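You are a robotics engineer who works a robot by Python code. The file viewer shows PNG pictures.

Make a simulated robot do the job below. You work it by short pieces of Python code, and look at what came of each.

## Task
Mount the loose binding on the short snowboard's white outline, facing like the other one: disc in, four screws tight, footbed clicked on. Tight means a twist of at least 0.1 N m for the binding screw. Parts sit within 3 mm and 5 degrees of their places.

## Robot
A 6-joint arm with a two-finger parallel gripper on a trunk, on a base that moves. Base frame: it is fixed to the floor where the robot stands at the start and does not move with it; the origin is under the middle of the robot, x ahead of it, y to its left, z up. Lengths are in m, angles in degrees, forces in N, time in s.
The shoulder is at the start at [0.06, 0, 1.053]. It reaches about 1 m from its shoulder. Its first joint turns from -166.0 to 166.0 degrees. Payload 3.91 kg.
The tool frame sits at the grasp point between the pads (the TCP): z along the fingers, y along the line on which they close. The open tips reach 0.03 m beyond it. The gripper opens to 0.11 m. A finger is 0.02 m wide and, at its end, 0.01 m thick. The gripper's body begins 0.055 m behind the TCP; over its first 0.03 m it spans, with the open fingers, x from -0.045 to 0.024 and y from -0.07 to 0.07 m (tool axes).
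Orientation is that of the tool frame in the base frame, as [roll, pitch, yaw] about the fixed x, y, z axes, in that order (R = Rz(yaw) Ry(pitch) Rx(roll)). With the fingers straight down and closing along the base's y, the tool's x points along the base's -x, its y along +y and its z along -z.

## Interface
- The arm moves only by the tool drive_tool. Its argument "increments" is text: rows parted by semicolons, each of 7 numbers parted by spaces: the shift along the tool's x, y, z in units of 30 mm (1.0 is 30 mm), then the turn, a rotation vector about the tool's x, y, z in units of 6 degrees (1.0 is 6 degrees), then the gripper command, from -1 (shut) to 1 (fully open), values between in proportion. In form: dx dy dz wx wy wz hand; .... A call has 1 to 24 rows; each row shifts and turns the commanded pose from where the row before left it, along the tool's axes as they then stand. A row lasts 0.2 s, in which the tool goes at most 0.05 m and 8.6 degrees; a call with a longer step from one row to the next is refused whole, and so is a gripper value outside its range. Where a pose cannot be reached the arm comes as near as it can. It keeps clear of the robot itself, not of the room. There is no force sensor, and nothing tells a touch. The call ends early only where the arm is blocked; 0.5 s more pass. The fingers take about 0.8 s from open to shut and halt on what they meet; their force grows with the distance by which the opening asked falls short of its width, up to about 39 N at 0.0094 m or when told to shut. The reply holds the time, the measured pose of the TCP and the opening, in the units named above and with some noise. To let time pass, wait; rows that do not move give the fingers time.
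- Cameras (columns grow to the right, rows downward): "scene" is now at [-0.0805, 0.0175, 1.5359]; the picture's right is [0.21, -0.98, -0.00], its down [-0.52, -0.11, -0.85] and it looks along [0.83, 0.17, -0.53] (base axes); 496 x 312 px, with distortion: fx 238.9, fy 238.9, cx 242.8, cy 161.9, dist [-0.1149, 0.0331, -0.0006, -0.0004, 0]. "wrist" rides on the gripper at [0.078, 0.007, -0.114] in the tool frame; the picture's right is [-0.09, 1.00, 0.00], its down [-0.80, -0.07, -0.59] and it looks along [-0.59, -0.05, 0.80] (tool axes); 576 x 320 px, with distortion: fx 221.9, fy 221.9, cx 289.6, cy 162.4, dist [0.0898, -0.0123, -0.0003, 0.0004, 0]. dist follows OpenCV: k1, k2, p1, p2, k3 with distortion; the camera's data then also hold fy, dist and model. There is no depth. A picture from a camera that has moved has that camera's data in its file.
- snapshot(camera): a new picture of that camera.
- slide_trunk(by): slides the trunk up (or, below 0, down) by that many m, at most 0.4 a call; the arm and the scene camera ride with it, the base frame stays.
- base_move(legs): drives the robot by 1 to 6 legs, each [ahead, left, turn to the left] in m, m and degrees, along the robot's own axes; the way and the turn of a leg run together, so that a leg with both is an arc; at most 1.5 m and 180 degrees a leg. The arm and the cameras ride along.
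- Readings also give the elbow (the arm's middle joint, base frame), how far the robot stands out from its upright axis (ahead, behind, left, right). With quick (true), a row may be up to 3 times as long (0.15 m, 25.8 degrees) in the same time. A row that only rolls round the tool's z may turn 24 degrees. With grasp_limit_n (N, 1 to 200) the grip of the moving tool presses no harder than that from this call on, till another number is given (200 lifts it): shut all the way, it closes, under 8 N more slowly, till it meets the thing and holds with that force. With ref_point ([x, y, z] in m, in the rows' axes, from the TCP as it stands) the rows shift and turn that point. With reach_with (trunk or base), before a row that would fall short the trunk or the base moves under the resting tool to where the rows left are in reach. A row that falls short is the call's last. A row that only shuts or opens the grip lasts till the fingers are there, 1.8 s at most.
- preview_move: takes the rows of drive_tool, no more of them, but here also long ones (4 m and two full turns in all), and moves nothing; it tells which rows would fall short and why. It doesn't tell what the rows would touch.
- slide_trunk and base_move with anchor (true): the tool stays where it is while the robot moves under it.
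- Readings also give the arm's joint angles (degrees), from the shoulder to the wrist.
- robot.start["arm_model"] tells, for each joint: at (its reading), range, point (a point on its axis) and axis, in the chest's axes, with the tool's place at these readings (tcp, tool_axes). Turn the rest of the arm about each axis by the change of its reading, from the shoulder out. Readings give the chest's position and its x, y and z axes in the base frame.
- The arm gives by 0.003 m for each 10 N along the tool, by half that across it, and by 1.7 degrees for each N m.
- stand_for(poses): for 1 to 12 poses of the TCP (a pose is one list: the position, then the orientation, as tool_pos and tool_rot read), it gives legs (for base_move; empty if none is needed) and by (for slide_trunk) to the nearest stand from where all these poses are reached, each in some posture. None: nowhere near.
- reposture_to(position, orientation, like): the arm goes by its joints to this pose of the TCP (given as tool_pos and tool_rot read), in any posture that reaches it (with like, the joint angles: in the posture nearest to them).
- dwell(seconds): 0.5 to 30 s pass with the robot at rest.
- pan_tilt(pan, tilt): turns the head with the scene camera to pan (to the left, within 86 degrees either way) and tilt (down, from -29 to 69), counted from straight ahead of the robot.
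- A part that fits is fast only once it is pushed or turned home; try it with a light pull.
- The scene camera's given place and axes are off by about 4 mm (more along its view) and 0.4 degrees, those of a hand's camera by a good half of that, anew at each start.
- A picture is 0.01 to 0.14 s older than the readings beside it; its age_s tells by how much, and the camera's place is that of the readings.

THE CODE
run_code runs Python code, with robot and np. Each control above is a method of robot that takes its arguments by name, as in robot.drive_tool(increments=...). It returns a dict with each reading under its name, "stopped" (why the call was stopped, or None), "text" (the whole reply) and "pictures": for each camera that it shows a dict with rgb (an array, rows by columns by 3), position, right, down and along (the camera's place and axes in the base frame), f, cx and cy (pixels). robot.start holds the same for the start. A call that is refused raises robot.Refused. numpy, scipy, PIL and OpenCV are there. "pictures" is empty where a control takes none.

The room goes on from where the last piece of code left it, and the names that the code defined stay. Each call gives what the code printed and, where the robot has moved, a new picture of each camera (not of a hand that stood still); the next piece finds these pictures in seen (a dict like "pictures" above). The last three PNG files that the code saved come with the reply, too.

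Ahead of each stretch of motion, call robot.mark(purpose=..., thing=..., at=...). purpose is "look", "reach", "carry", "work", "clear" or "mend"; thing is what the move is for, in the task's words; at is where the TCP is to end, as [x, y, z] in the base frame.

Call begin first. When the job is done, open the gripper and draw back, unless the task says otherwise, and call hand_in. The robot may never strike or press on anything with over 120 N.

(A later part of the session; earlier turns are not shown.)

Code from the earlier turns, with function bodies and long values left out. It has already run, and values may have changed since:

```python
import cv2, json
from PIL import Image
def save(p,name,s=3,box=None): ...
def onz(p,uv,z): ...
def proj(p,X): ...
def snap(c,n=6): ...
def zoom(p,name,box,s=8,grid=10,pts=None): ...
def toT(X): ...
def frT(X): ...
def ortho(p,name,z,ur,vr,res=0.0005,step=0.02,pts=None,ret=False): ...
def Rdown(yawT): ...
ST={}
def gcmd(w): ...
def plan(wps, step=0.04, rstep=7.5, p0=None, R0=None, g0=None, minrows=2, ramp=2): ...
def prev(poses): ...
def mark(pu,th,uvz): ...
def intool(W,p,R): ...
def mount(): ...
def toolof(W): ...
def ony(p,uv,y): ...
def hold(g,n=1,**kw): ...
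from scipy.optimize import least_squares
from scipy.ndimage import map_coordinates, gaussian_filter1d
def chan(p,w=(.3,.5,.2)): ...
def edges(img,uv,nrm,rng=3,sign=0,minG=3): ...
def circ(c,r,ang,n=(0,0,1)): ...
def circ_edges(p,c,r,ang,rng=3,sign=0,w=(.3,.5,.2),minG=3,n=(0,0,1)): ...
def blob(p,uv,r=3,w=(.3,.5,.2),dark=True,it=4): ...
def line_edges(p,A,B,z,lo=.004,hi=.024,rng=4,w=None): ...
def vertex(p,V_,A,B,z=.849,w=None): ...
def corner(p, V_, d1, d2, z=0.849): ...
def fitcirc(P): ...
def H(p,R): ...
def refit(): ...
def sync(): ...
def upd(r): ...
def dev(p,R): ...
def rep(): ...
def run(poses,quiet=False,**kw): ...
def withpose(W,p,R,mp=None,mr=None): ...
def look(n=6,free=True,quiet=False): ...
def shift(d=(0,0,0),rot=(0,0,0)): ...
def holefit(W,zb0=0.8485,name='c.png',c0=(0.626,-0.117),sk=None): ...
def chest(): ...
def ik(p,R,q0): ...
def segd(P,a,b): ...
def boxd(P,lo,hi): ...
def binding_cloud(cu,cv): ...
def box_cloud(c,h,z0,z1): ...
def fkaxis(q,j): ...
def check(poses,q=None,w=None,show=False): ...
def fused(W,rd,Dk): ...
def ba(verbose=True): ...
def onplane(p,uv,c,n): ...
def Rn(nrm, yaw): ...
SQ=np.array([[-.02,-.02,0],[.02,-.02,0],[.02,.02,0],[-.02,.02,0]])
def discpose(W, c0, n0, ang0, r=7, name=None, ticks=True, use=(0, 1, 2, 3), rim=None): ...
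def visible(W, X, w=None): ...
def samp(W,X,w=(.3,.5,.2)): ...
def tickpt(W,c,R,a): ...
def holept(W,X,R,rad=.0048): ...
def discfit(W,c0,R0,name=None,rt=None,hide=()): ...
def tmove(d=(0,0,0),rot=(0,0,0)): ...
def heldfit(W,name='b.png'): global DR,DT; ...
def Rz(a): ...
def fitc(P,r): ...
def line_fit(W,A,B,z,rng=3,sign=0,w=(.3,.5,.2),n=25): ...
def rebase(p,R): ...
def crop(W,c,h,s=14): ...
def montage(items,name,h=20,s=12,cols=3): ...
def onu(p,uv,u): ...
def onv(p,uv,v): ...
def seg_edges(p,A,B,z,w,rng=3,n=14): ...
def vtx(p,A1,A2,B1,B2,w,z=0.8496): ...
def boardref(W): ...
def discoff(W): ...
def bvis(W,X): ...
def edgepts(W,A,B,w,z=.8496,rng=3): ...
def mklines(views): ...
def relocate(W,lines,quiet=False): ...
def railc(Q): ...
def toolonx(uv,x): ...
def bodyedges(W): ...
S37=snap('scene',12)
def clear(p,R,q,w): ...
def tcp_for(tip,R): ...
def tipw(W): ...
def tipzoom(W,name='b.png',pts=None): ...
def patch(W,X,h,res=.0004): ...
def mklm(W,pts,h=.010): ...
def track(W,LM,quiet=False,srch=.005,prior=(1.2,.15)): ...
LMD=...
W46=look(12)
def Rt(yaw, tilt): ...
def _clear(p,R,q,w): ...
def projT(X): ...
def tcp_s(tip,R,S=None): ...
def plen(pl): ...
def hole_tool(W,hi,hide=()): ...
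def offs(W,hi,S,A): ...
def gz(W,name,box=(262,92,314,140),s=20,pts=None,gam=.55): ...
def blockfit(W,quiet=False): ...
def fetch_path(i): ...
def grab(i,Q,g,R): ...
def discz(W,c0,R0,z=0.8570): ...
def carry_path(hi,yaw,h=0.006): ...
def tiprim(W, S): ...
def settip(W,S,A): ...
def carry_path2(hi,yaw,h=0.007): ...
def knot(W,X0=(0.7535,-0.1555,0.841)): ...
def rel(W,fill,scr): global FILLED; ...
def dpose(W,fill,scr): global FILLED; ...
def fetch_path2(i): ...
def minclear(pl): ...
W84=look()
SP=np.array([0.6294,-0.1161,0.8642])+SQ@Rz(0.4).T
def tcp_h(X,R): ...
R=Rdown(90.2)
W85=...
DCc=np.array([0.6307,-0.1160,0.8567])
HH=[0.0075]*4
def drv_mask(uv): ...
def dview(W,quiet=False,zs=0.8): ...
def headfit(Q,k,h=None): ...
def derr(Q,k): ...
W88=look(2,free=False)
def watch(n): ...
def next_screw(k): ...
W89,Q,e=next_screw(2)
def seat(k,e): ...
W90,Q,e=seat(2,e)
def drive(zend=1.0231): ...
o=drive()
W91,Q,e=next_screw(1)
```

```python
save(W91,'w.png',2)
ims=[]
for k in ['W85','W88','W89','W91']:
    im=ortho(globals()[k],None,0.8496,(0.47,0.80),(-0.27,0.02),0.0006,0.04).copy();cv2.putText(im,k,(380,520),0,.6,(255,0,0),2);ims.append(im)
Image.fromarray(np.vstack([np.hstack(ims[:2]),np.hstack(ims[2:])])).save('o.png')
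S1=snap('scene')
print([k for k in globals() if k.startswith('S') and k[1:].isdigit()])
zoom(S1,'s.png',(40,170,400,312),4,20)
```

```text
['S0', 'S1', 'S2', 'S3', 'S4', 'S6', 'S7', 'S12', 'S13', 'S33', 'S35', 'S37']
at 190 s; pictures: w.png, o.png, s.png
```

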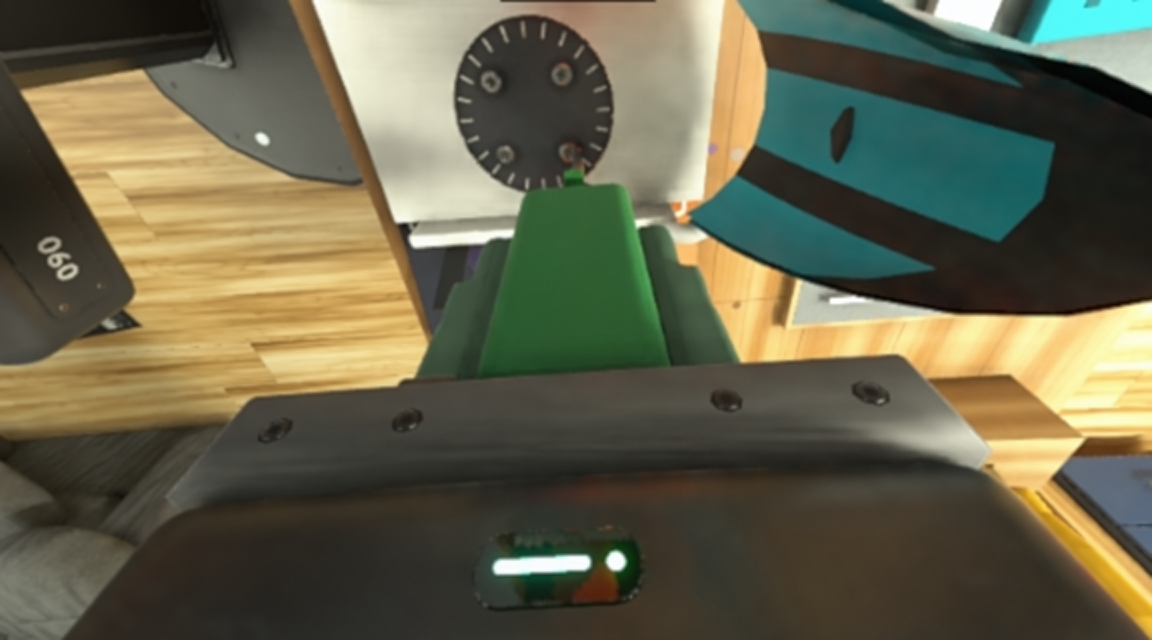

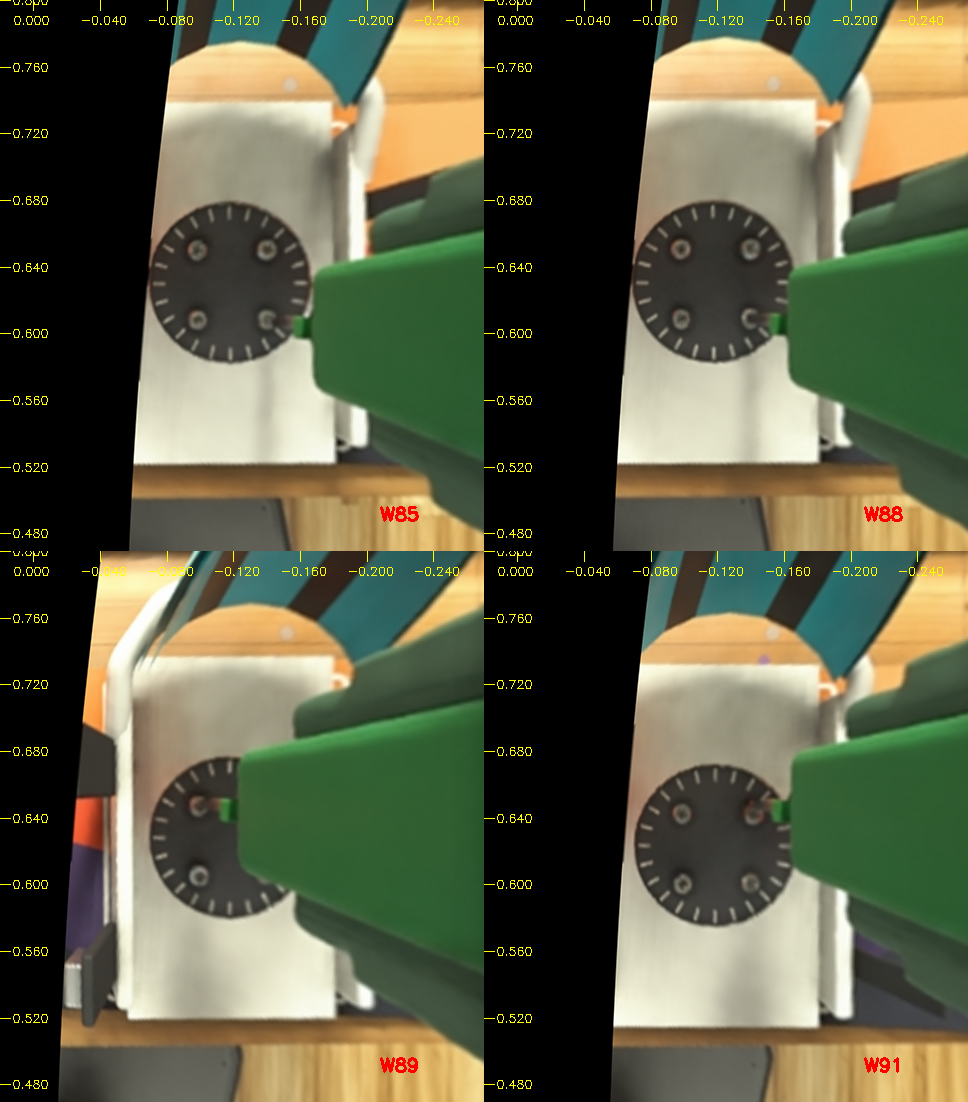

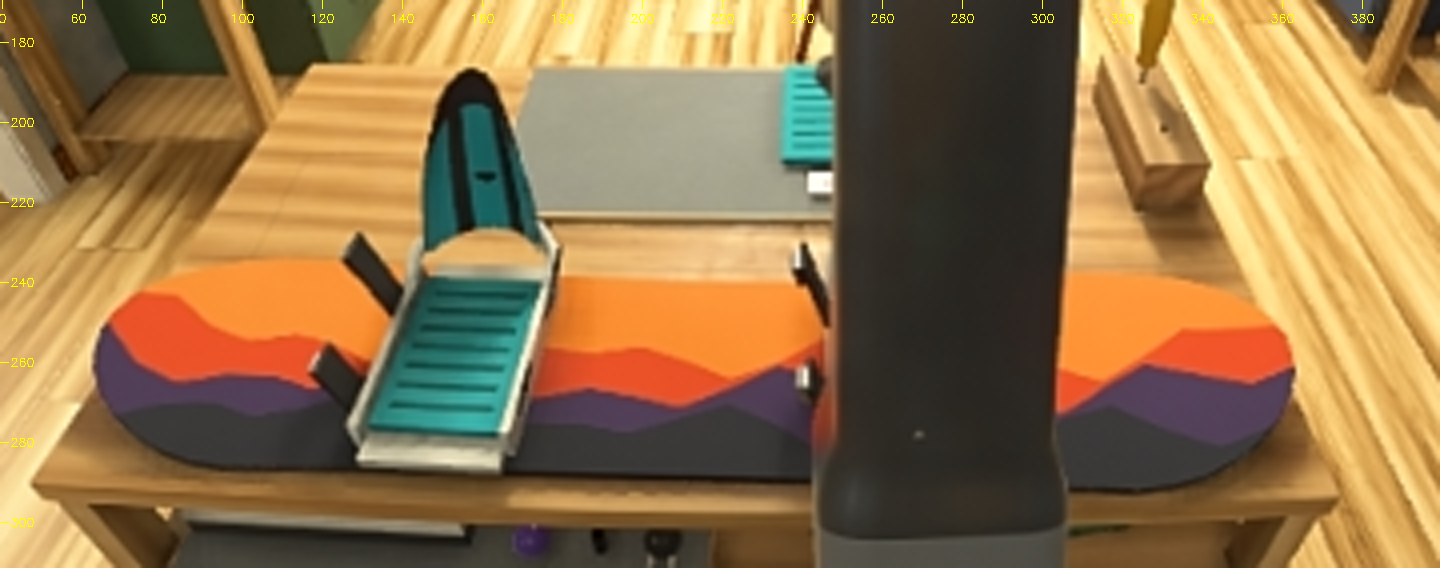

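```python
ANG=0.4
def dview(W,quiet=False,zs=0.8):
    an=np.radians(np.r_[0:360:15]);U_=np.c_[np.cos(an),np.sin(an),0*an]*.0415;Q=W;a=ANG
    for it in range(4):
        R_=Rz(a);X=DCc+U_@R_.T;uv0=proj(Q,frT(X));mt=drv_mask(uv0)
        for k in range(4): mt&=np.linalg.norm(uv0-proj(Q,frT([SP[k][0],SP[k][1],.8567+HH[k]]))[0],axis=1)>9.5
        uv=np.array([tickpt(Q,DCc,R_,x) for x in an[mt]]);ok=~np.isnan(uv[:,0]);uv=uv[ok];M=U_[mt][ok]
        mk=lambda x:withpose(W,W['tp']+frT(x[:3]*1e-3),W['tR'])
        s=least_squares(lambda x:np.r_[(proj(mk(x),frT(DCc+M@Rz(x[3]).T))-uv).ravel()/.15,x[:2]/5,x[2]/zs],[0,0,0,a],loss='cauchy');Q=mk(s.x);a=s.x[3]
    if not quiet: print('  dview n',len(uv),'med',np.round(np.median(np.abs(s.fun[:-3]))*.15,2),'x',np.round(s.x,2),'tcp',toT(Q['tp']),'tcp-cmd',np.round(toT(Q['tp']-W['cmd'][0])*1e3,1))
    Q['dx']=s.x
    return Q
def setdisc(c,a):
    global DCc,SP,ANG
    DCc=np.array([c[0],c[1],.8567]);ANG=a;SP=DCc+[0,0,.0075]+(SQ+[-0.0012,0.0001,0])@Rz(a).T
def finddisc(W):
    # coarse search on the disc's dark outline, then ticks
    im,us,vs=ortho(W,None,.8567,(DCc[0]-.075,DCc[0]+.075),(DCc[1]-.075,DCc[1]+.075),.0005,ret=True)
    g_=np.log(im.astype(np.float32).mean(2)+20);an=np.radians(np.r_[-40:221:5]);best=None
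    for du in np.arange(-.016,.0161,.0005):
        for dv in np.arange(-.016,.0161,.0005):
            f=lambda r:map_coordinates(g_,[(us[0]-(DCc[0]+du+r*np.cos(an)))/.0005,(vs[0]-(DCc[1]+dv+r*np.sin(an)))/.0005],order=1)
            sc=(f(.0488)-f(.0458)).sum()
            if best is None or sc>best[0]: best=(sc,du,dv)
    return DCc+[best[1],best[2],0]
c=finddisc(W91);print(c)
setdisc(c,-1.0);Q=dview(W91);setdisc(DCc-np.r_[Q['dx'][:2]*1e-3,0],Q['dx'][3]);Q=dview(W91)
print(DCc,ANG,[headfit(Q,j) for j in range(4)],derr(Q,1)*1e3)
print('knot',knot(W91),knot(W85),knot(W89))
for W in (W85,W91): print(line_fit(W,(.7345 if W is W85 else .7285,-.09),(.7345 if W is W85 else .7275,-.165),.859,rng=3),line_fit(W,(.525 if W is W85 else .519,-.075),(.525 if W is W85 else .517,-.17),.859,rng=3))
gz(W91,'z1.png',(220,0,320,100),10,proj(Q,frT(SP+np.c_[np.zeros((4,2)),np.array(HH)-.0075])),.7)
```

```text
[ 0.6242 -0.1165  0.8567]
  dview n 17 med 0.12 x [-0.08  0.14 -1.42 -0.2 ] tcp [ 0.6491 -0.1334  1.0368] tcp-cmd [ 0.1 -0.5 -1.9]
  dview n 17 med 0.12 x [-0.    0.   -1.42 -0.2 ] tcp [ 0.6492 -0.1335  1.0368] tcp-cmd [ 0.2 -0.7 -1.9]
[ 0.6243 -0.1166  0.8567] -0.1951584253789388 [array([0.07, 0.61]), array([ 0.04, -0.64]), array([-0.01, -0.2 ]), array([0.41, 0.18])] [-6.0161 -0.9277 -2.5812]
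knot [ 0.7535 -0.1559  0.841 ] [ 0.7521 -0.1565  0.841 ] [ 0.7529 -0.1558  0.841 ]
(array([ 0.7355, -0.1278]), np.float64(-89.64), np.float64(0.13)) (array([ 0.5249, -0.1225]), np.float64(-89.65), np.float64(0.09))
(array([ 0.7298, -0.1279]), np.float64(-90.15), np.float64(0.13)) (array([ 0.519 , -0.1222]), np.float64(-90.15), np.float64(0.1))
at 190 s; pictures: z1.png
```

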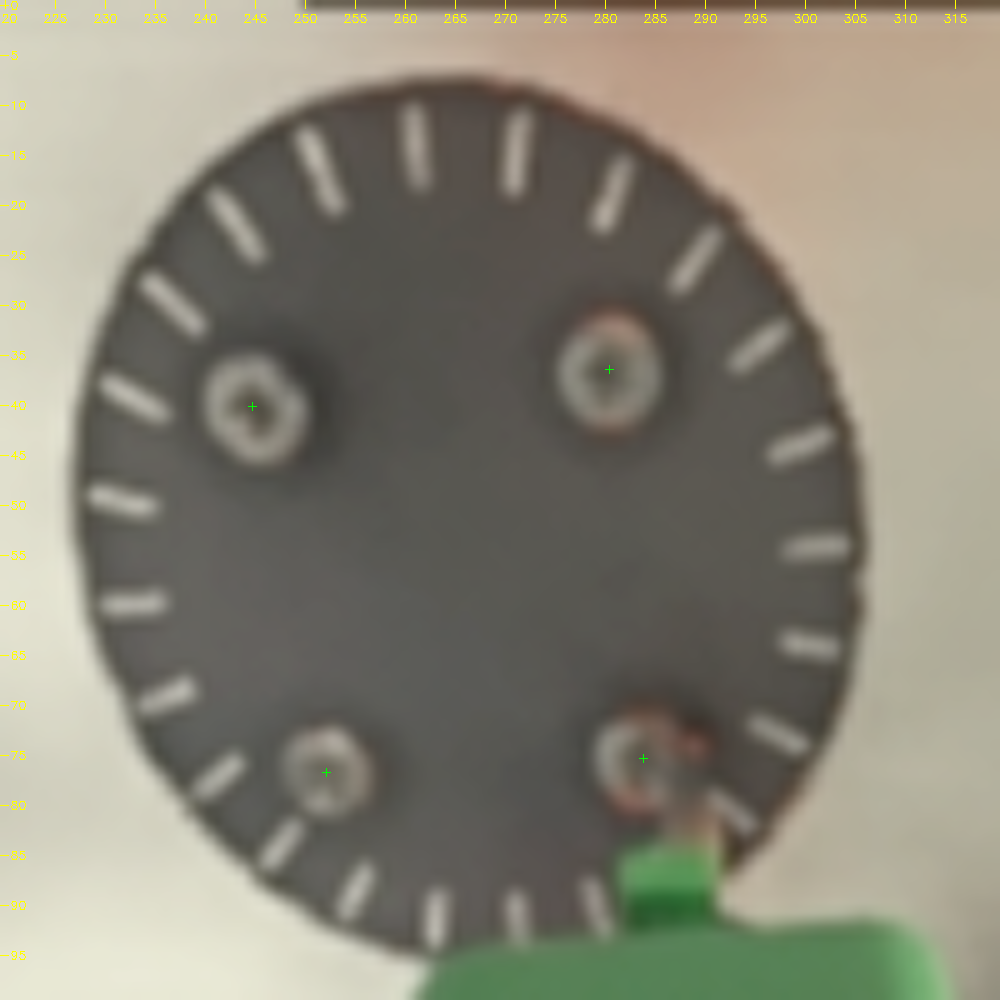

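```python
def shiftof(A,B,box,m=5):
    a=A['rgb'].astype(np.float32);b=B['rgb'].astype(np.float32);x0,y0,x1,y1=box
    up=lambda im:cv2.resize(im,None,fx=8,fy=8,interpolation=cv2.INTER_CUBIC)
    t=up(a[y0:y1,x0:x1]);s=up(b[y0-m:y1+m,x0-m:x1+m]);r=cv2.matchTemplate(s,t,cv2.TM_CCOEFF_NORMED);_,mv,_,(j,i)=cv2.minMaxLoc(r)
    return np.array([j/8-m,i/8-m]),round(mv,2)
def boardshift(A,B):
    for nm,box in [('table L',(48,275,75,302)),('table R',(355,280,378,305)),('table back',(110,180,140,200)),('board L',(70,245,110,275)),('other bind',(135,240,170,280)),('board mid',(180,252,235,280)),('board R',(315,252,355,282))]:
        d,mv=shiftof(A,B,box);c=np.array([(box[0]+box[2])/2,(box[1]+box[3])/2])
        X=toT(onz(A,c[None],.85));Y=toT(onz(A,(c+d)[None],.85));print(nm,d,mv,X.round(3),np.round((Y-X)*1e3,1))
boardshift(S37,S1)
```

```text
table L [ 0.375 -0.125] 0.99 [0.496 0.571 0.85 ] [ 0.5 -1.  -0. ]
table R [0.    0.125] 0.93 [ 0.493 -0.438  0.85 ] [-0.4  0.2  0. ]
table back [ 0.125 -0.125] 1.0 [1.022 0.562 0.85 ] [ 1.  -0.2  0. ]
board L [ 1.  -0.5] 1.0 [0.61  0.529 0.85 ] [ 2.3 -2.7  0. ]
other bind [0.5   0.125] 0.98 [0.621 0.293 0.85 ] [-0.5 -2.   0. ]
board mid [0.875 0.75 ] 1.0 [0.601 0.089 0.85 ] [-3.  -3.4  0. ]
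board R [5.  2.5] 0.81 [ 0.591 -0.362  0.85 ] [-10.7 -14.9   0. ]
at 190 s; pictures: none, as the robot has not moved
```

```python
def fromraw(W):
    cp,cR=toolof(W);q=withpose(W,cp,cR);q['cmd']=(cp,cR);q['open']=.042;return q
Wst=fromraw(o[0])
for nm,W in [('W85',W85),('W88',W88),('W89',W89),('W90',W90),('stall2',Wst),('W91',W91)]:
    k=knot(W);t=line_fit(W,(.522,-.075),(.522,-.15),.859,rng=5);h=line_fit(W,(.7325,-.09),(.7325,-.14),.859,rng=4);e_=line_fit(W,(.5005,-.08),(.5005,-.15),.841,rng=3)
    print(nm,k,'toe',t,'heel-knot',round((h[0][0]-k[0])*1e3,1),'toe-edge',round((t[0][0]-e_[0][0])*1e3,1))
```

```text
W85 [ 0.7521 -0.1565  0.841 ] toe (array([ 0.5249, -0.112 ]), np.float64(-89.67), np.float64(0.08)) heel-knot -16.6 toe-edge 26.5
W88 [ 0.7536 -0.1565  0.841 ] toe (array([ 0.5253, -0.1119]), np.float64(-89.62), np.float64(0.08)) heel-knot -17.2 toe-edge 26.3
W89 [ 0.7529 -0.1558  0.841 ] toe (array([ 0.5239, -0.112 ]), np.float64(-89.85), np.float64(0.07)) heel-knot -18.4 toe-edge 24.8
W90 [ 0.7528 -0.1562  0.841 ] toe (array([ 0.523 , -0.1122]), np.float64(-89.93), np.float64(0.09)) heel-knot -18.5 toe-edge 24.7
stall2 [ 0.7514 -0.155   0.841 ] toe (array([ 0.5222, -0.1125]), np.float64(-89.83), np.float64(0.1)) heel-knot -18.4 toe-edge 24.2
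W91 [ 0.7535 -0.1559  0.841 ] toe (array([ 0.519 , -0.1132]), np.float64(-90.12), np.float64(0.07)) heel-knot -23.6 toe-edge 17.5
at 190 s; pictures: none, as the robot has not moved
```

```python
e=derr(Q,1)
mark('mend','binding screw',toT(ST['p'])+e)
p1,_=shift([e[0]*.4,e[1]*.4,0.003]);p2,_=shift([e[0],e[1],0.002]);p3,_=shift([e[0],e[1],0.0])
run(plan([(p1,R,None),(p2,R,None),(p3,R,None)],step=0.004,ramp=1))
W92=look();Q=dview(W92);e=derr(Q,1);print('err',np.round(e*1e3,2),[headfit(Q,j) for j in range(4)])
gz(W92,'z1.png',(255,45,325,100),14,None,.7)
```

```text
t 190.9 cmd [ 0.643  -0.1338  1.0387] yaw 90.2 read-cmd [ 0.6 -0.6 -1.7] [0.1 0.1 0.1] open 0.0417 q [-13.5, 29.4, 0.0, 101.5, 0.1, 49.2, 91.4] stopped None
  cam-cmd [ 0.5 -0.4 -0.9] [0.08 0.11 0.06] fused [ 0.6434 -0.1341  1.0378]
  dview n 19 med 0.12 x [-0.27 -0.16 -0.41 -0.23] tcp [ 0.6431 -0.1343  1.0374] tcp-cmd [ 0.1 -0.5 -1.3]
err [ 0.05 -0.27 -3.23] [array([-0.17, -0.19]), array([ 0.21, -0.04]), array([-0.07,  0.35]), array([ 0.13, -0.33])]
at 191 s; pictures: scene, wrist, z1.png
```

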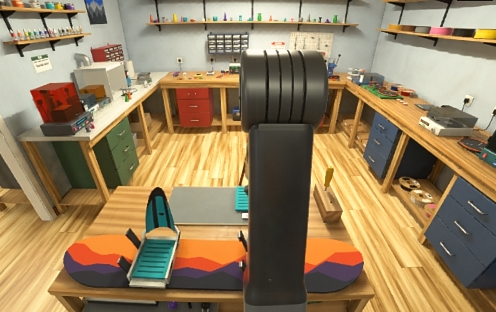

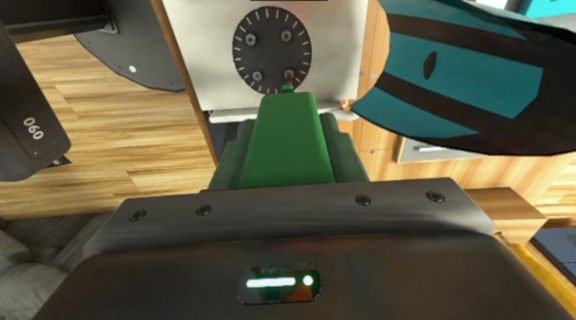

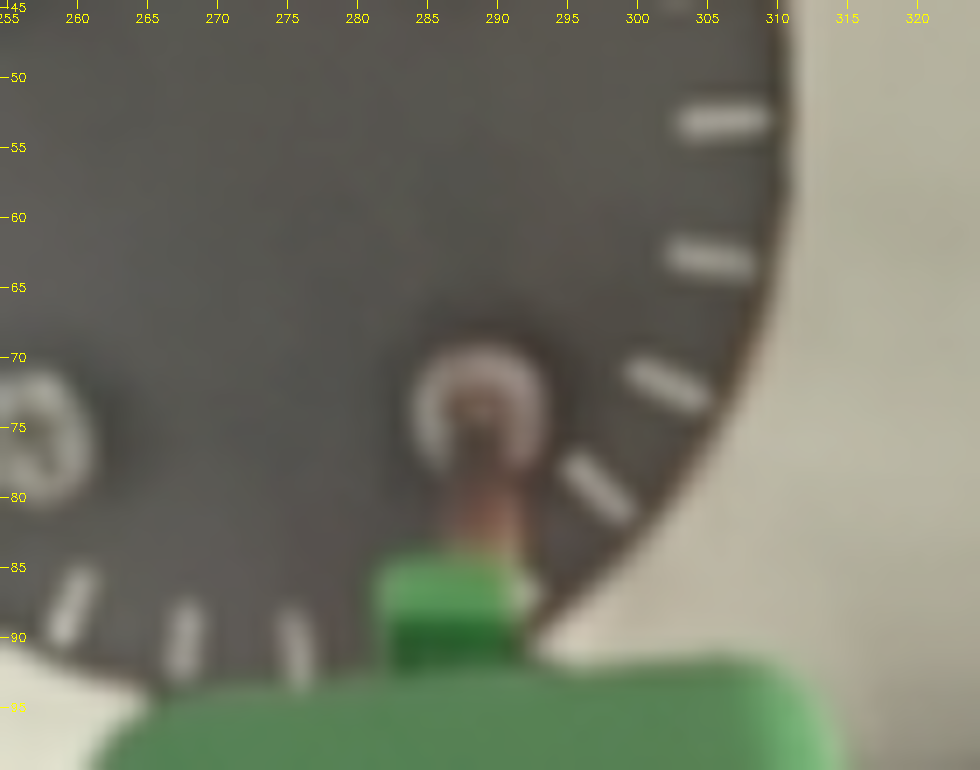

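```python
mark('work','binding screw',toT(ST['p'])+[0,0,-0.012])
W93,Q,e=seat(1,e)
if np.linalg.norm(e[:2])<0.001:
    o=drive()
```

```text
t 191.8 cmd [ 0.6431 -0.134   1.0352] yaw 90.2 read-cmd [ 0.2 -0.7 -0.2] [ 0.  -0.1  0. ] open 0.0417 q [-13.5, 29.6, 0.0, 101.8, 0.1, 48.4, 91.5] stopped None
  cam-cmd [-0.1 -1.1 -0.9] [ 0.07 -0.05  0.07] fused [ 0.6431 -0.1349  1.0346]
  dview n 18 med 0.19 x [-0.47  0.64 -0.37 -0.17] tcp [ 0.6426 -0.1343  1.0343] tcp-cmd [-0.4 -0.3 -0.9]
err [ 0.07 -0.15 -0.05] [ 0.17 -0.61]
t 195.4 cmd [ 0.6431 -0.134   1.0231] yaw 90.2 read-cmd [-0.9 -1.3  5.4] [-0.1 -0.1  1.2] open 0.0417 q [-13.6, 30.4, 0.0, 102.0, -0.2, 47.5, 90.5] stopped None
{} [-0.8  0.7  5.3] [-0.17 -0.08  1.23]
{} [-0.8  0.7  5.3] [-0.17 -0.08  1.23]
{} [-0.8  0.7  5.3] [-0.17 -0.08  1.23]
at 195 s; pictures: scene, wrist, z1.png
```

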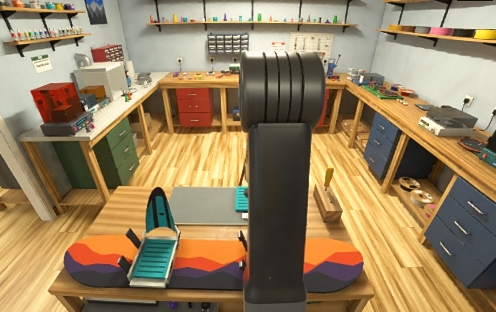

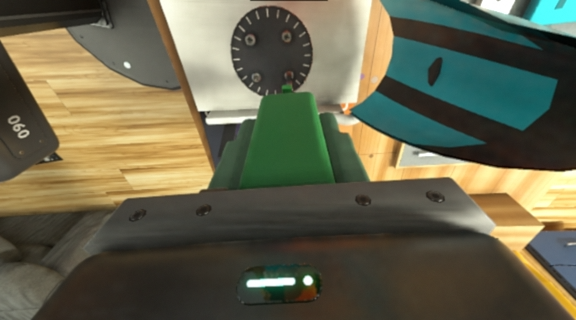

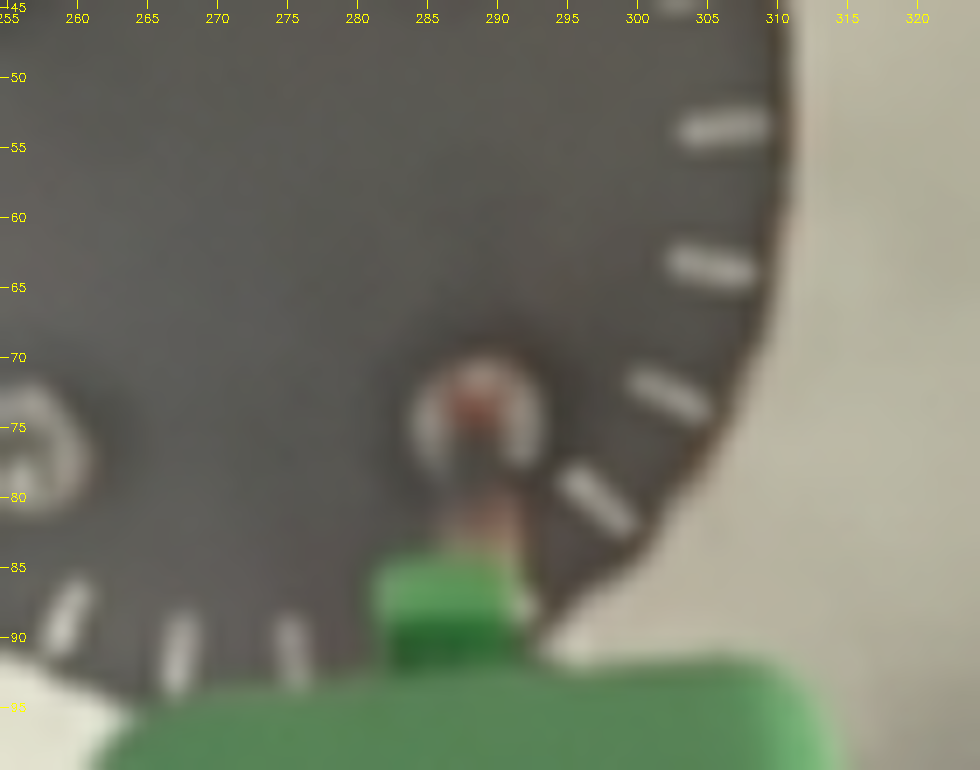

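```python
HH[1]=0.003
def gap(W):
    k=knot(W);h=line_fit(W,(DCc[0]+.105,-.09),(DCc[0]+.105,-.14),.859,rng=4);return round((h[0][0]-k[0])*1e3,1),h[1]
print('stall',gap(fromraw(o[0])))
c=toT(ST['p'])
mark('clear','binding screw',(c[0],c[1],1.045))
run([(frT([c[0],c[1],z]),ST['R'].copy(),-1.0) for z in np.linspace(c[2],1.0295,6)[1:]])
o=watch(2);print(gap(fromraw(o[0])))
```

```text
stall (np.float64(-23.2), np.float64(-90.28))
t 196.6 cmd [ 0.6431 -0.134   1.0295] yaw 90.2 read-cmd [-0.6 -1.5 -1. ] [-0.1 -0.   1.1] open 0.0417 q [-13.6, 30.2, 0.0, 102.0, -0.1, 47.7, 90.6] stopped None
{} [-0.7  0.1  0.1] [-0.05  0.    1.13]
{} [-0.7  0.1  0.1] [-0.05  0.    1.13]
(np.float64(-23.2), np.float64(-90.54))
at 197 s; pictures: scene, wrist
```

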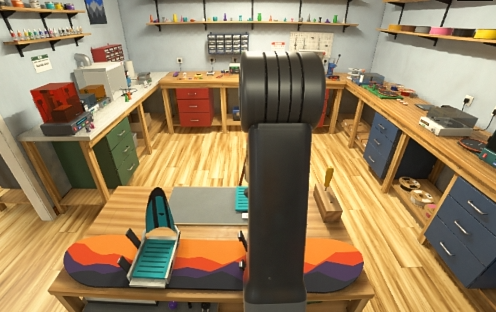

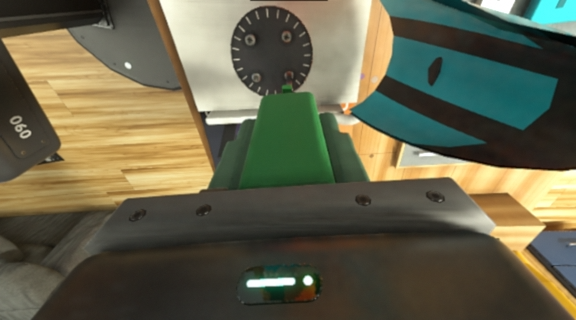

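```python
c=toT(ST['p'])
Ru=Rdown(90.2+1.15)
run([(frT(c),Rdown(90.2+0.6),-1.0),(frT(c),Ru,-1.0)])
o=watch(2);print(gap(fromraw(o[0])))
```

```text
t 197.2 cmd [ 0.6431 -0.134   1.0295] yaw 91.3 read-cmd [-0.6 -1.4 -1. ] [-0.2   0.09  0.55] open 0.0417 q [-13.6, 30.2, 0.0, 102.1, -0.1, 47.7, 90.0] stopped None
{} [-0.6 -0.1  0.8] [-0.16  0.06  0.66]
{} [-0.6 -0.1  0.8] [-0.16  0.06  0.66]
(np.float64(-23.4), np.float64(-90.18))
at 197 s; pictures: scene, wrist
```

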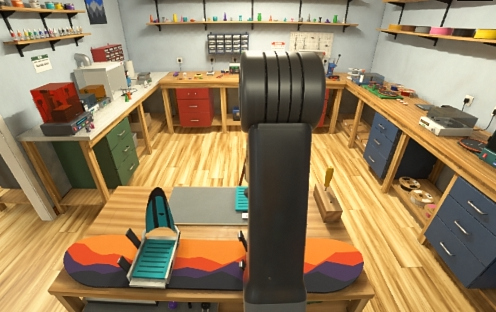

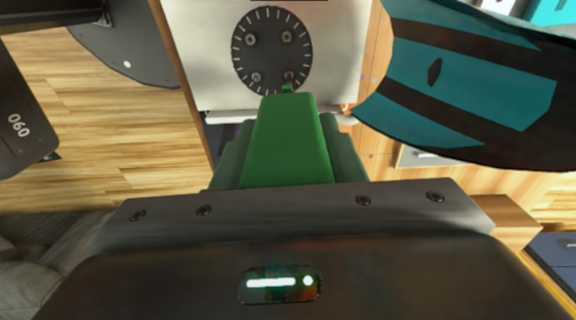

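```python
Ru=Rdown(90.2+2.45)
run([(frT(c),Rdown(90.2+1.8),-1.0),(frT(c),Ru,-1.0),(frT(c),Ru,-1.0)]+[(frT([c[0],c[1],z]),Ru,-1.0) for z in (1.0315,1.034,1.038,1.042)])
W94=look(3);print(gap(W94));Q=dview(W94)
```

```text
t 199.7 cmd [ 0.6431 -0.134   1.042 ] yaw 92.7 read-cmd [-0.9 -0.7 -2.3] [ 0.5   0.12 -0.35] open 0.0417 q [-13.4, 28.9, 0.0, 101.4, 0.5, 49.7, 88.9] stopped None
  cam-cmd [-1.1 -0.4 -1.6] [ 0.38  0.21 -0.32] fused [ 0.6424 -0.1344  1.0407]
(np.float64(-27.4), np.float64(-90.45))
  dview n 19 med 0.18 x [ 1.75 -0.37 -0.69 -0.49] tcp [ 0.6441 -0.1348  1.04  ] tcp-cmd [ 1.1 -0.7 -2. ]
at 200 s; pictures: scene, wrist
```

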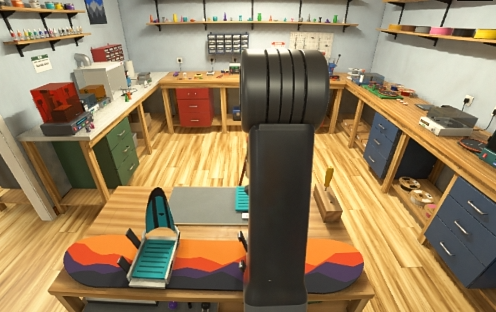

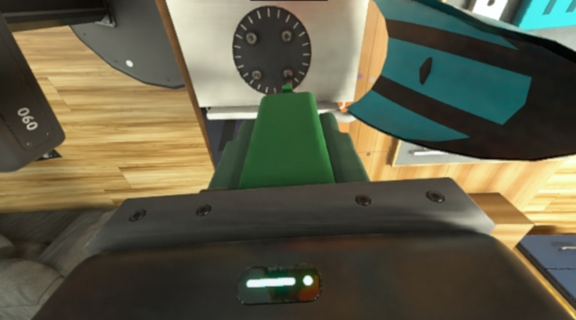

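```python
gz(W94,'z1.png',(225,0,385,125),7,proj(Q,frT(SP+np.c_[np.zeros((4,2)),np.array(HH)-.0075])),.7)
gz(W93,'z2.png',(225,0,385,125),7,None,.7)
Q=dview(W94,zs=20);Q_=dview(W93,zs=20);Q_=dview(W92,zs=20)
S2_=snap('scene');boardshift(S1,S2_)
```

```text
dview n 19 med 0.17 x [ 1.72 -0.4  -0.97 -0.49] tcp [ 0.6441 -0.1348  1.0397] tcp-cmd [ 1.1 -0.8 -2.3]
  dview n 18 med 0.17 x [-0.5   0.59 -0.73 -0.18] tcp [ 0.6426 -0.1343  1.0339] tcp-cmd [-0.5 -0.3 -1.3]
  dview n 19 med 0.13 x [-0.3  -0.19 -0.63 -0.23] tcp [ 0.6431 -0.1343  1.0372] tcp-cmd [ 0.1 -0.5 -1.5]
table L [0. 0.] 1.0 [0.495 0.571 0.85 ] [0. 0. 0.]
table R [0. 0.] 1.0 [ 0.492 -0.438  0.85 ] [0. 0. 0.]
table back [0.125 0.   ] 1.0 [1.021 0.564 0.85 ] [ 0.  -0.7  0. ]
board L [0.125 0.   ] 1.0 [0.609 0.53  0.85 ] [ 0.  -0.5  0. ]
other bind [-0.125  0.125] 0.99 [0.62  0.294 0.85 ] [-0.5  0.3  0. ]
board mid [0.   0.25] 1.0 [0.601 0.09  0.85 ] [-1.  -0.1  0. ]
board R [0.    0.625] 1.0 [ 0.591 -0.362  0.85 ] [-2.5  0.8  0. ]
at 200 s; pictures: z1.png, z2.png
```

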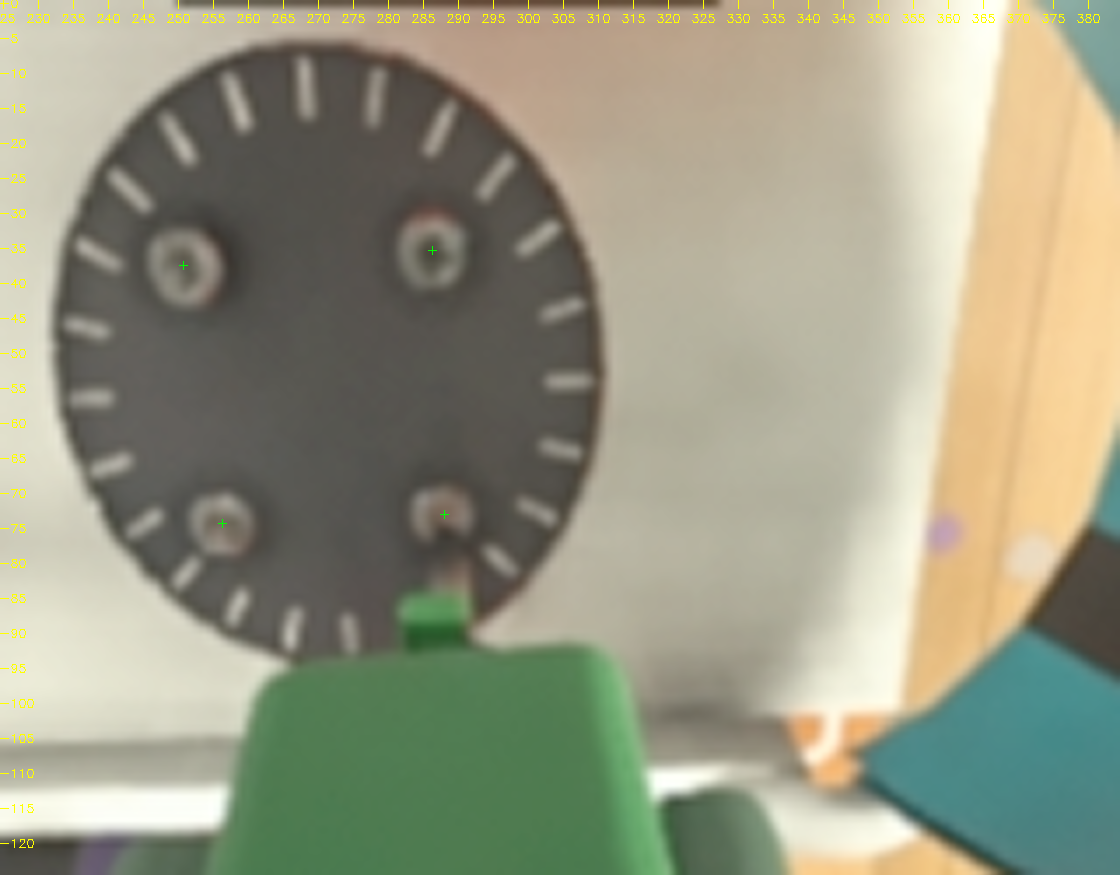

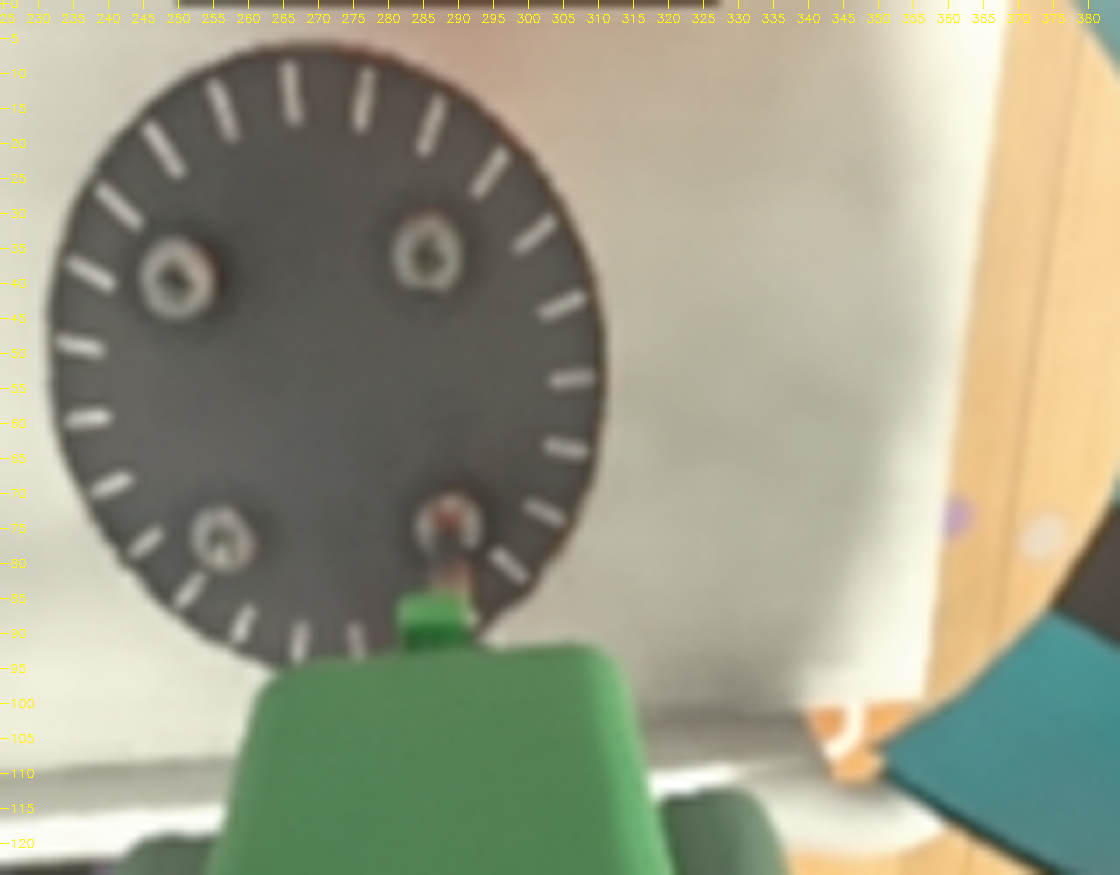

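```python
setdisc(DCc-np.array([0.0014,-0.0003,0]),-0.42)
OFFD=np.array([0.0,0.0006,0.0])
def next_screw(k):
    c=toT(ST['p']);hv=tcp_h(SP[k]+[0,0,0.0045],R)+OFFD
    mark('work','binding screw',hv+[0,0,-0.014])
    pl=plan([((c[0]*.8+hv[0]*.2,c[1]*.8+hv[1]*.2,1.048),None,None),((c[0]*.15+hv[0]*.85,c[1]*.15+hv[1]*.85,1.048),R,None),(hv,R,None)],step=0.014)
    check(pl);run(pl)
    W=look();Q=dview(W);e=derr(Q,k);print('err',np.round(e*1e3,2),[headfit(Q,j) for j in range(4)])
    gz(W,'z1.png',(255,40,345,110),11,None,.7)
    return W,Q,e
W95,Q,e=next_screw(3)
```

```text
clearance {'bind': ('drv', 0.035, 5), 'other': ('cam', 0.25, 5), 'green': ('-', 9.0, 0), 'yellow': ('body', 0.354, 0)} end q [-20.2  24.9   0.  108.7   0.1  46.4  98.1]
t 201.9 cmd [ 0.6017 -0.0932  1.0387] yaw 90.2 read-cmd [-0.5 -0.2 -1.9] [ 0.3  0.1 -0.1] open 0.0417 q [-20.1, 24.9, 0.0, 108.8, 0.3, 46.3, 98.0] stopped None
  cam-cmd [-0.7 -0.6  0.2] [0.18 0.22 0.07] fused [ 0.6013 -0.0934  1.0381]
  dview n 14 med 0.1 x [-0.23  0.52 -0.27 -0.37] tcp [ 0.6011 -0.0929  1.0379] tcp-cmd [-0.7  0.3 -0.8]
err [ 1.12 -1.49 -3.67] [array([nan, nan]), array([ 0.08, -0.04]), array([-0.37, -0.33]), array([-0.03, -0.5 ])]
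at 202 s; pictures: scene, wrist, z1.png
```

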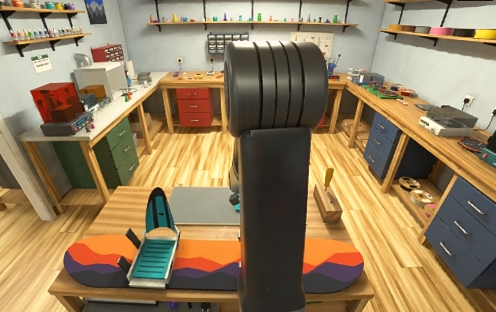

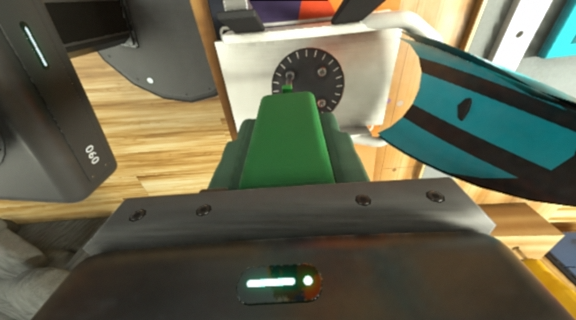

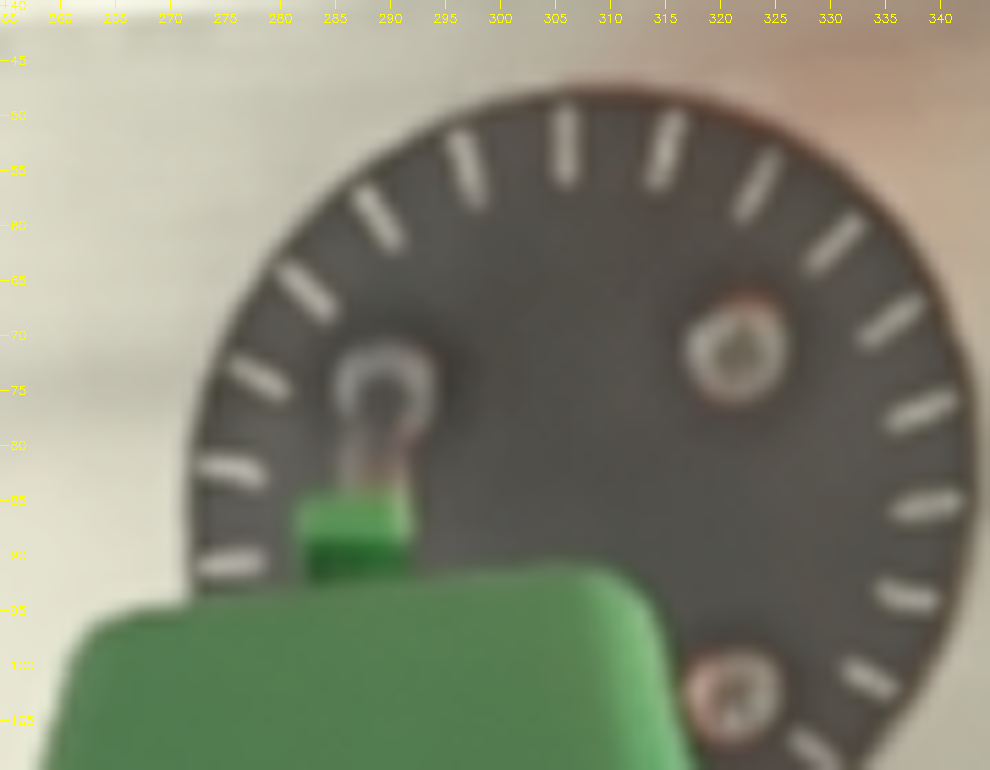

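```python
W96,Q,e=seat(3,e)
if np.linalg.norm(e[:2])<0.001:
    o=drive()
```

```text
t 202.7 cmd [ 0.6027 -0.0945  1.0347] yaw 90.2 read-cmd [-0.6 -0.9  0.5] [ 0.4  0.2 -0.1] open 0.0417 q [-19.8, 25.4, 0.0, 108.8, 0.4, 45.8, 97.5] stopped None
  cam-cmd [-0.8 -0.2 -1.3] [0.29 0.1  0.1 ] fused [ 0.6021 -0.0951  1.0343]
  dview n 14 med 0.09 x [ 0.21  0.09  0.75 -0.4 ] tcp [ 0.6023 -0.095   1.0351] tcp-cmd [-0.5 -0.5  0.4]
err [-0.14  0.21 -0.88] [ 0.16 -0.47]
t 206.4 cmd [ 0.6027 -0.0945  1.0231] yaw 90.2 read-cmd [-0.4 -1.2  5.2] [0.2 0.1 1.3] open 0.0417 q [-19.7, 26.2, 0.0, 109.0, 0.4, 44.9, 96.1] stopped None
{} [-1.3 -0.4  5.8] [0.23 0.11 1.37]
{} [-1.3 -0.4  5.8] [0.23 0.11 1.37]
{} [-1.3 -0.4  5.8] [0.23 0.11 1.37]
at 206 s; pictures: scene, wrist, z1.png
```

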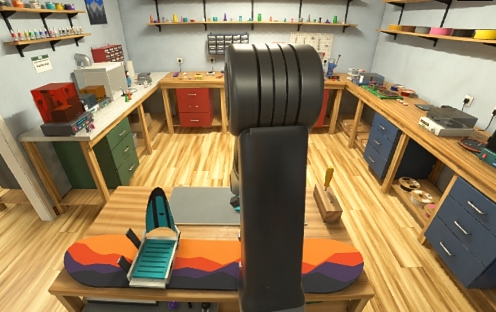

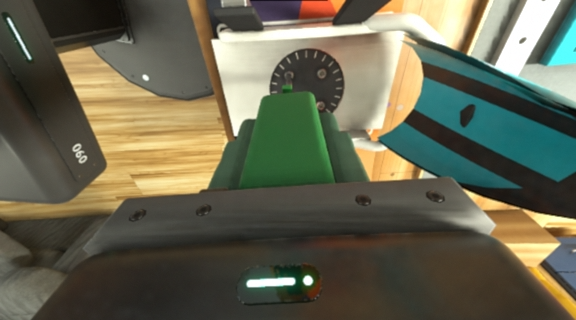

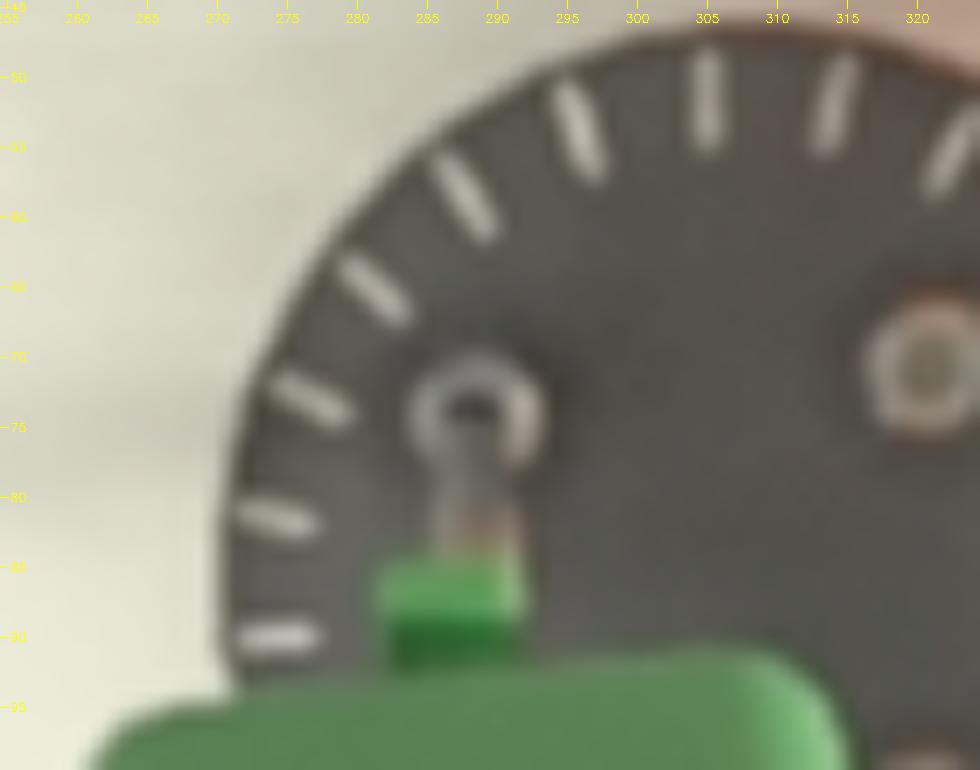

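```python
HH[3]=0.003
c=toT(ST['p']);mark('clear','binding screw',(c[0],c[1],1.045))
rows=[(frT([c[0],c[1],z]),Rdown(90.2+a),-1.0) for z,a in [(1.025,0),(1.027,0),(1.0288,0.2),(1.0290,1.0),(1.0290,1.8),(1.0290,2.3),(1.0290,2.3),(1.031,2.3),(1.034,2.3),(1.038,2.3),(1.044,2.3)]]
run(rows)
W97=look(3);Q=dview(W97)
hvD=np.array([0.8781,-0.4070,1.1135])
wp=[((c[0]+.004,c[1]-.015,1.09),R,None),((0.66,-0.205,1.168),R,None),((0.79,-0.335,1.17),R,None),((0.868,-0.401,1.145),R,None),(hvD,R,None)]
pl=plan(wp,ramp=3);check(pl)
save(W97,'w.png',2)
```

```text
t 209.8 cmd [ 0.6027 -0.0945  1.044 ] yaw 92.5 read-cmd [-0.9 -0.8 -1.2] [ 0.1 -0.1 -0.1] open 0.0417 q [-19.9, 24.3, 0.0, 108.7, 0.1, 46.8, 95.6] stopped None
  cam-cmd [-0.5  0.4 -1.4] [-0.   -0.1  -0.08] fused [ 0.6022 -0.0947  1.0431]
  dview n 15 med 0.11 x [ 0.65 -0.11 -0.46 -0.6 ] tcp [ 0.6029 -0.0948  1.0427] tcp-cmd [ 0.2 -0.3 -1.3]
clearance {'bind': ('drv', 0.023, 5), 'other': ('cam', 0.265, 0), 'green': ('-', 9.0, 0), 'yellow': ('drv', 0.06, 14)} end q [10.  62.6  0.  26.   0.1 91.4 68. ]
at 210 s; pictures: scene, wrist, w.png
```

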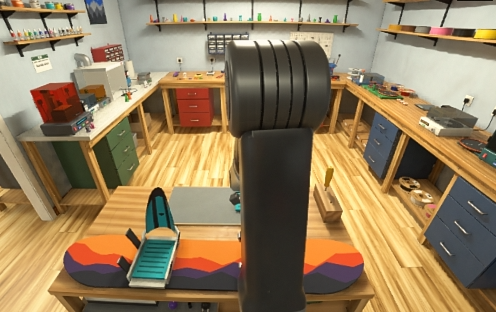

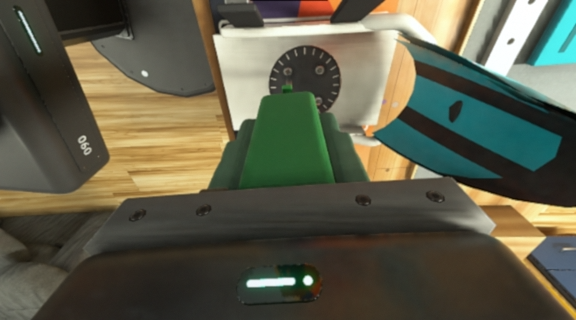

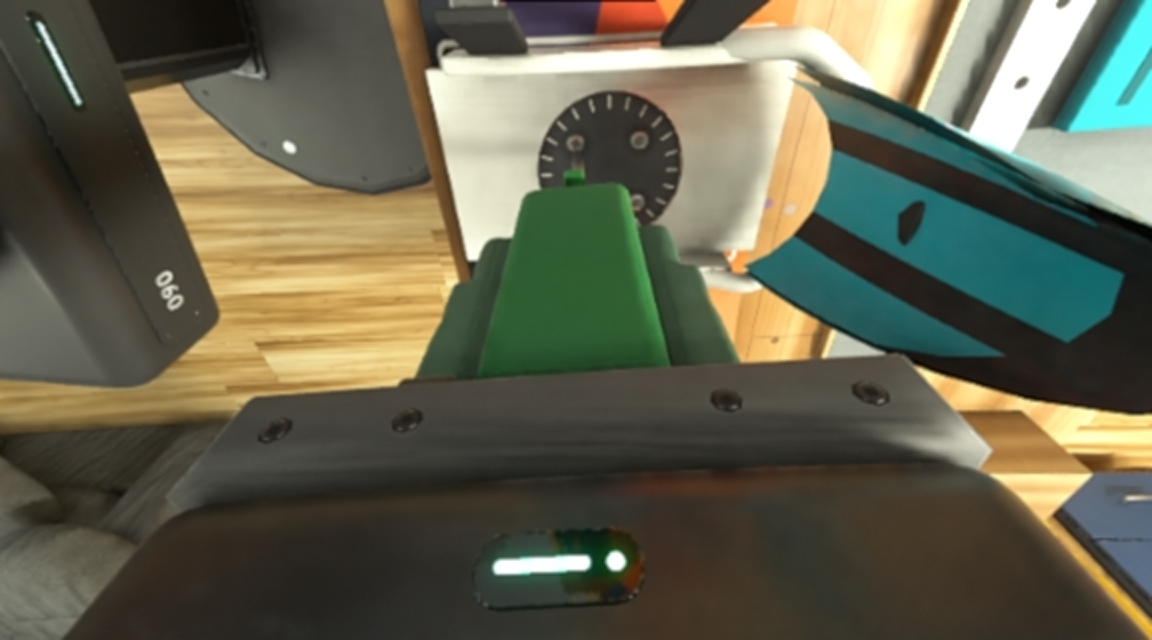

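```python
mark('carry','power driver',(0.8784,-0.4076,1.019))
run(pl)
W98=look()
Qd=track(W98,LMD)
print('W46');_=track(W46,LMD)
montage([(W46,(288,76)),(W98,(288,76)),(W84,(288,76))],'m.png',h=16,s=13,cols=3)
```

```text
t 213.9 cmd [ 0.8781 -0.407   1.1135] yaw 90.2 read-cmd [-1.  -1.9 -2. ] [0.2 0.  0.1] open 0.0417 q [10.0, 61.8, 0.0, 27.6, 0.2, 90.6, 67.9] stopped None
  cam-cmd [-1.7 -1.3 -1.7] [0.15 0.07 0.23] fused [ 0.8772 -0.408   1.1123]
  track n 6 med 0.08 tcp-cmd [-0.4 -1.8 -1.5] [0.33 0.04 0.3 ] tip [ 0.8774 -0.412   0.936 ] tip-cmd [-0.5 -0.8 -1.5]
W46
  track n 9 med 0.06 tcp-cmd [-0.4 -2.1  0.1] [ 0.29  0.15 -0.06] tip [ 0.8771 -0.4124  0.9376] tip-cmd [-0.8 -1.2  0.1]
at 214 s; pictures: scene, wrist, m.png
```

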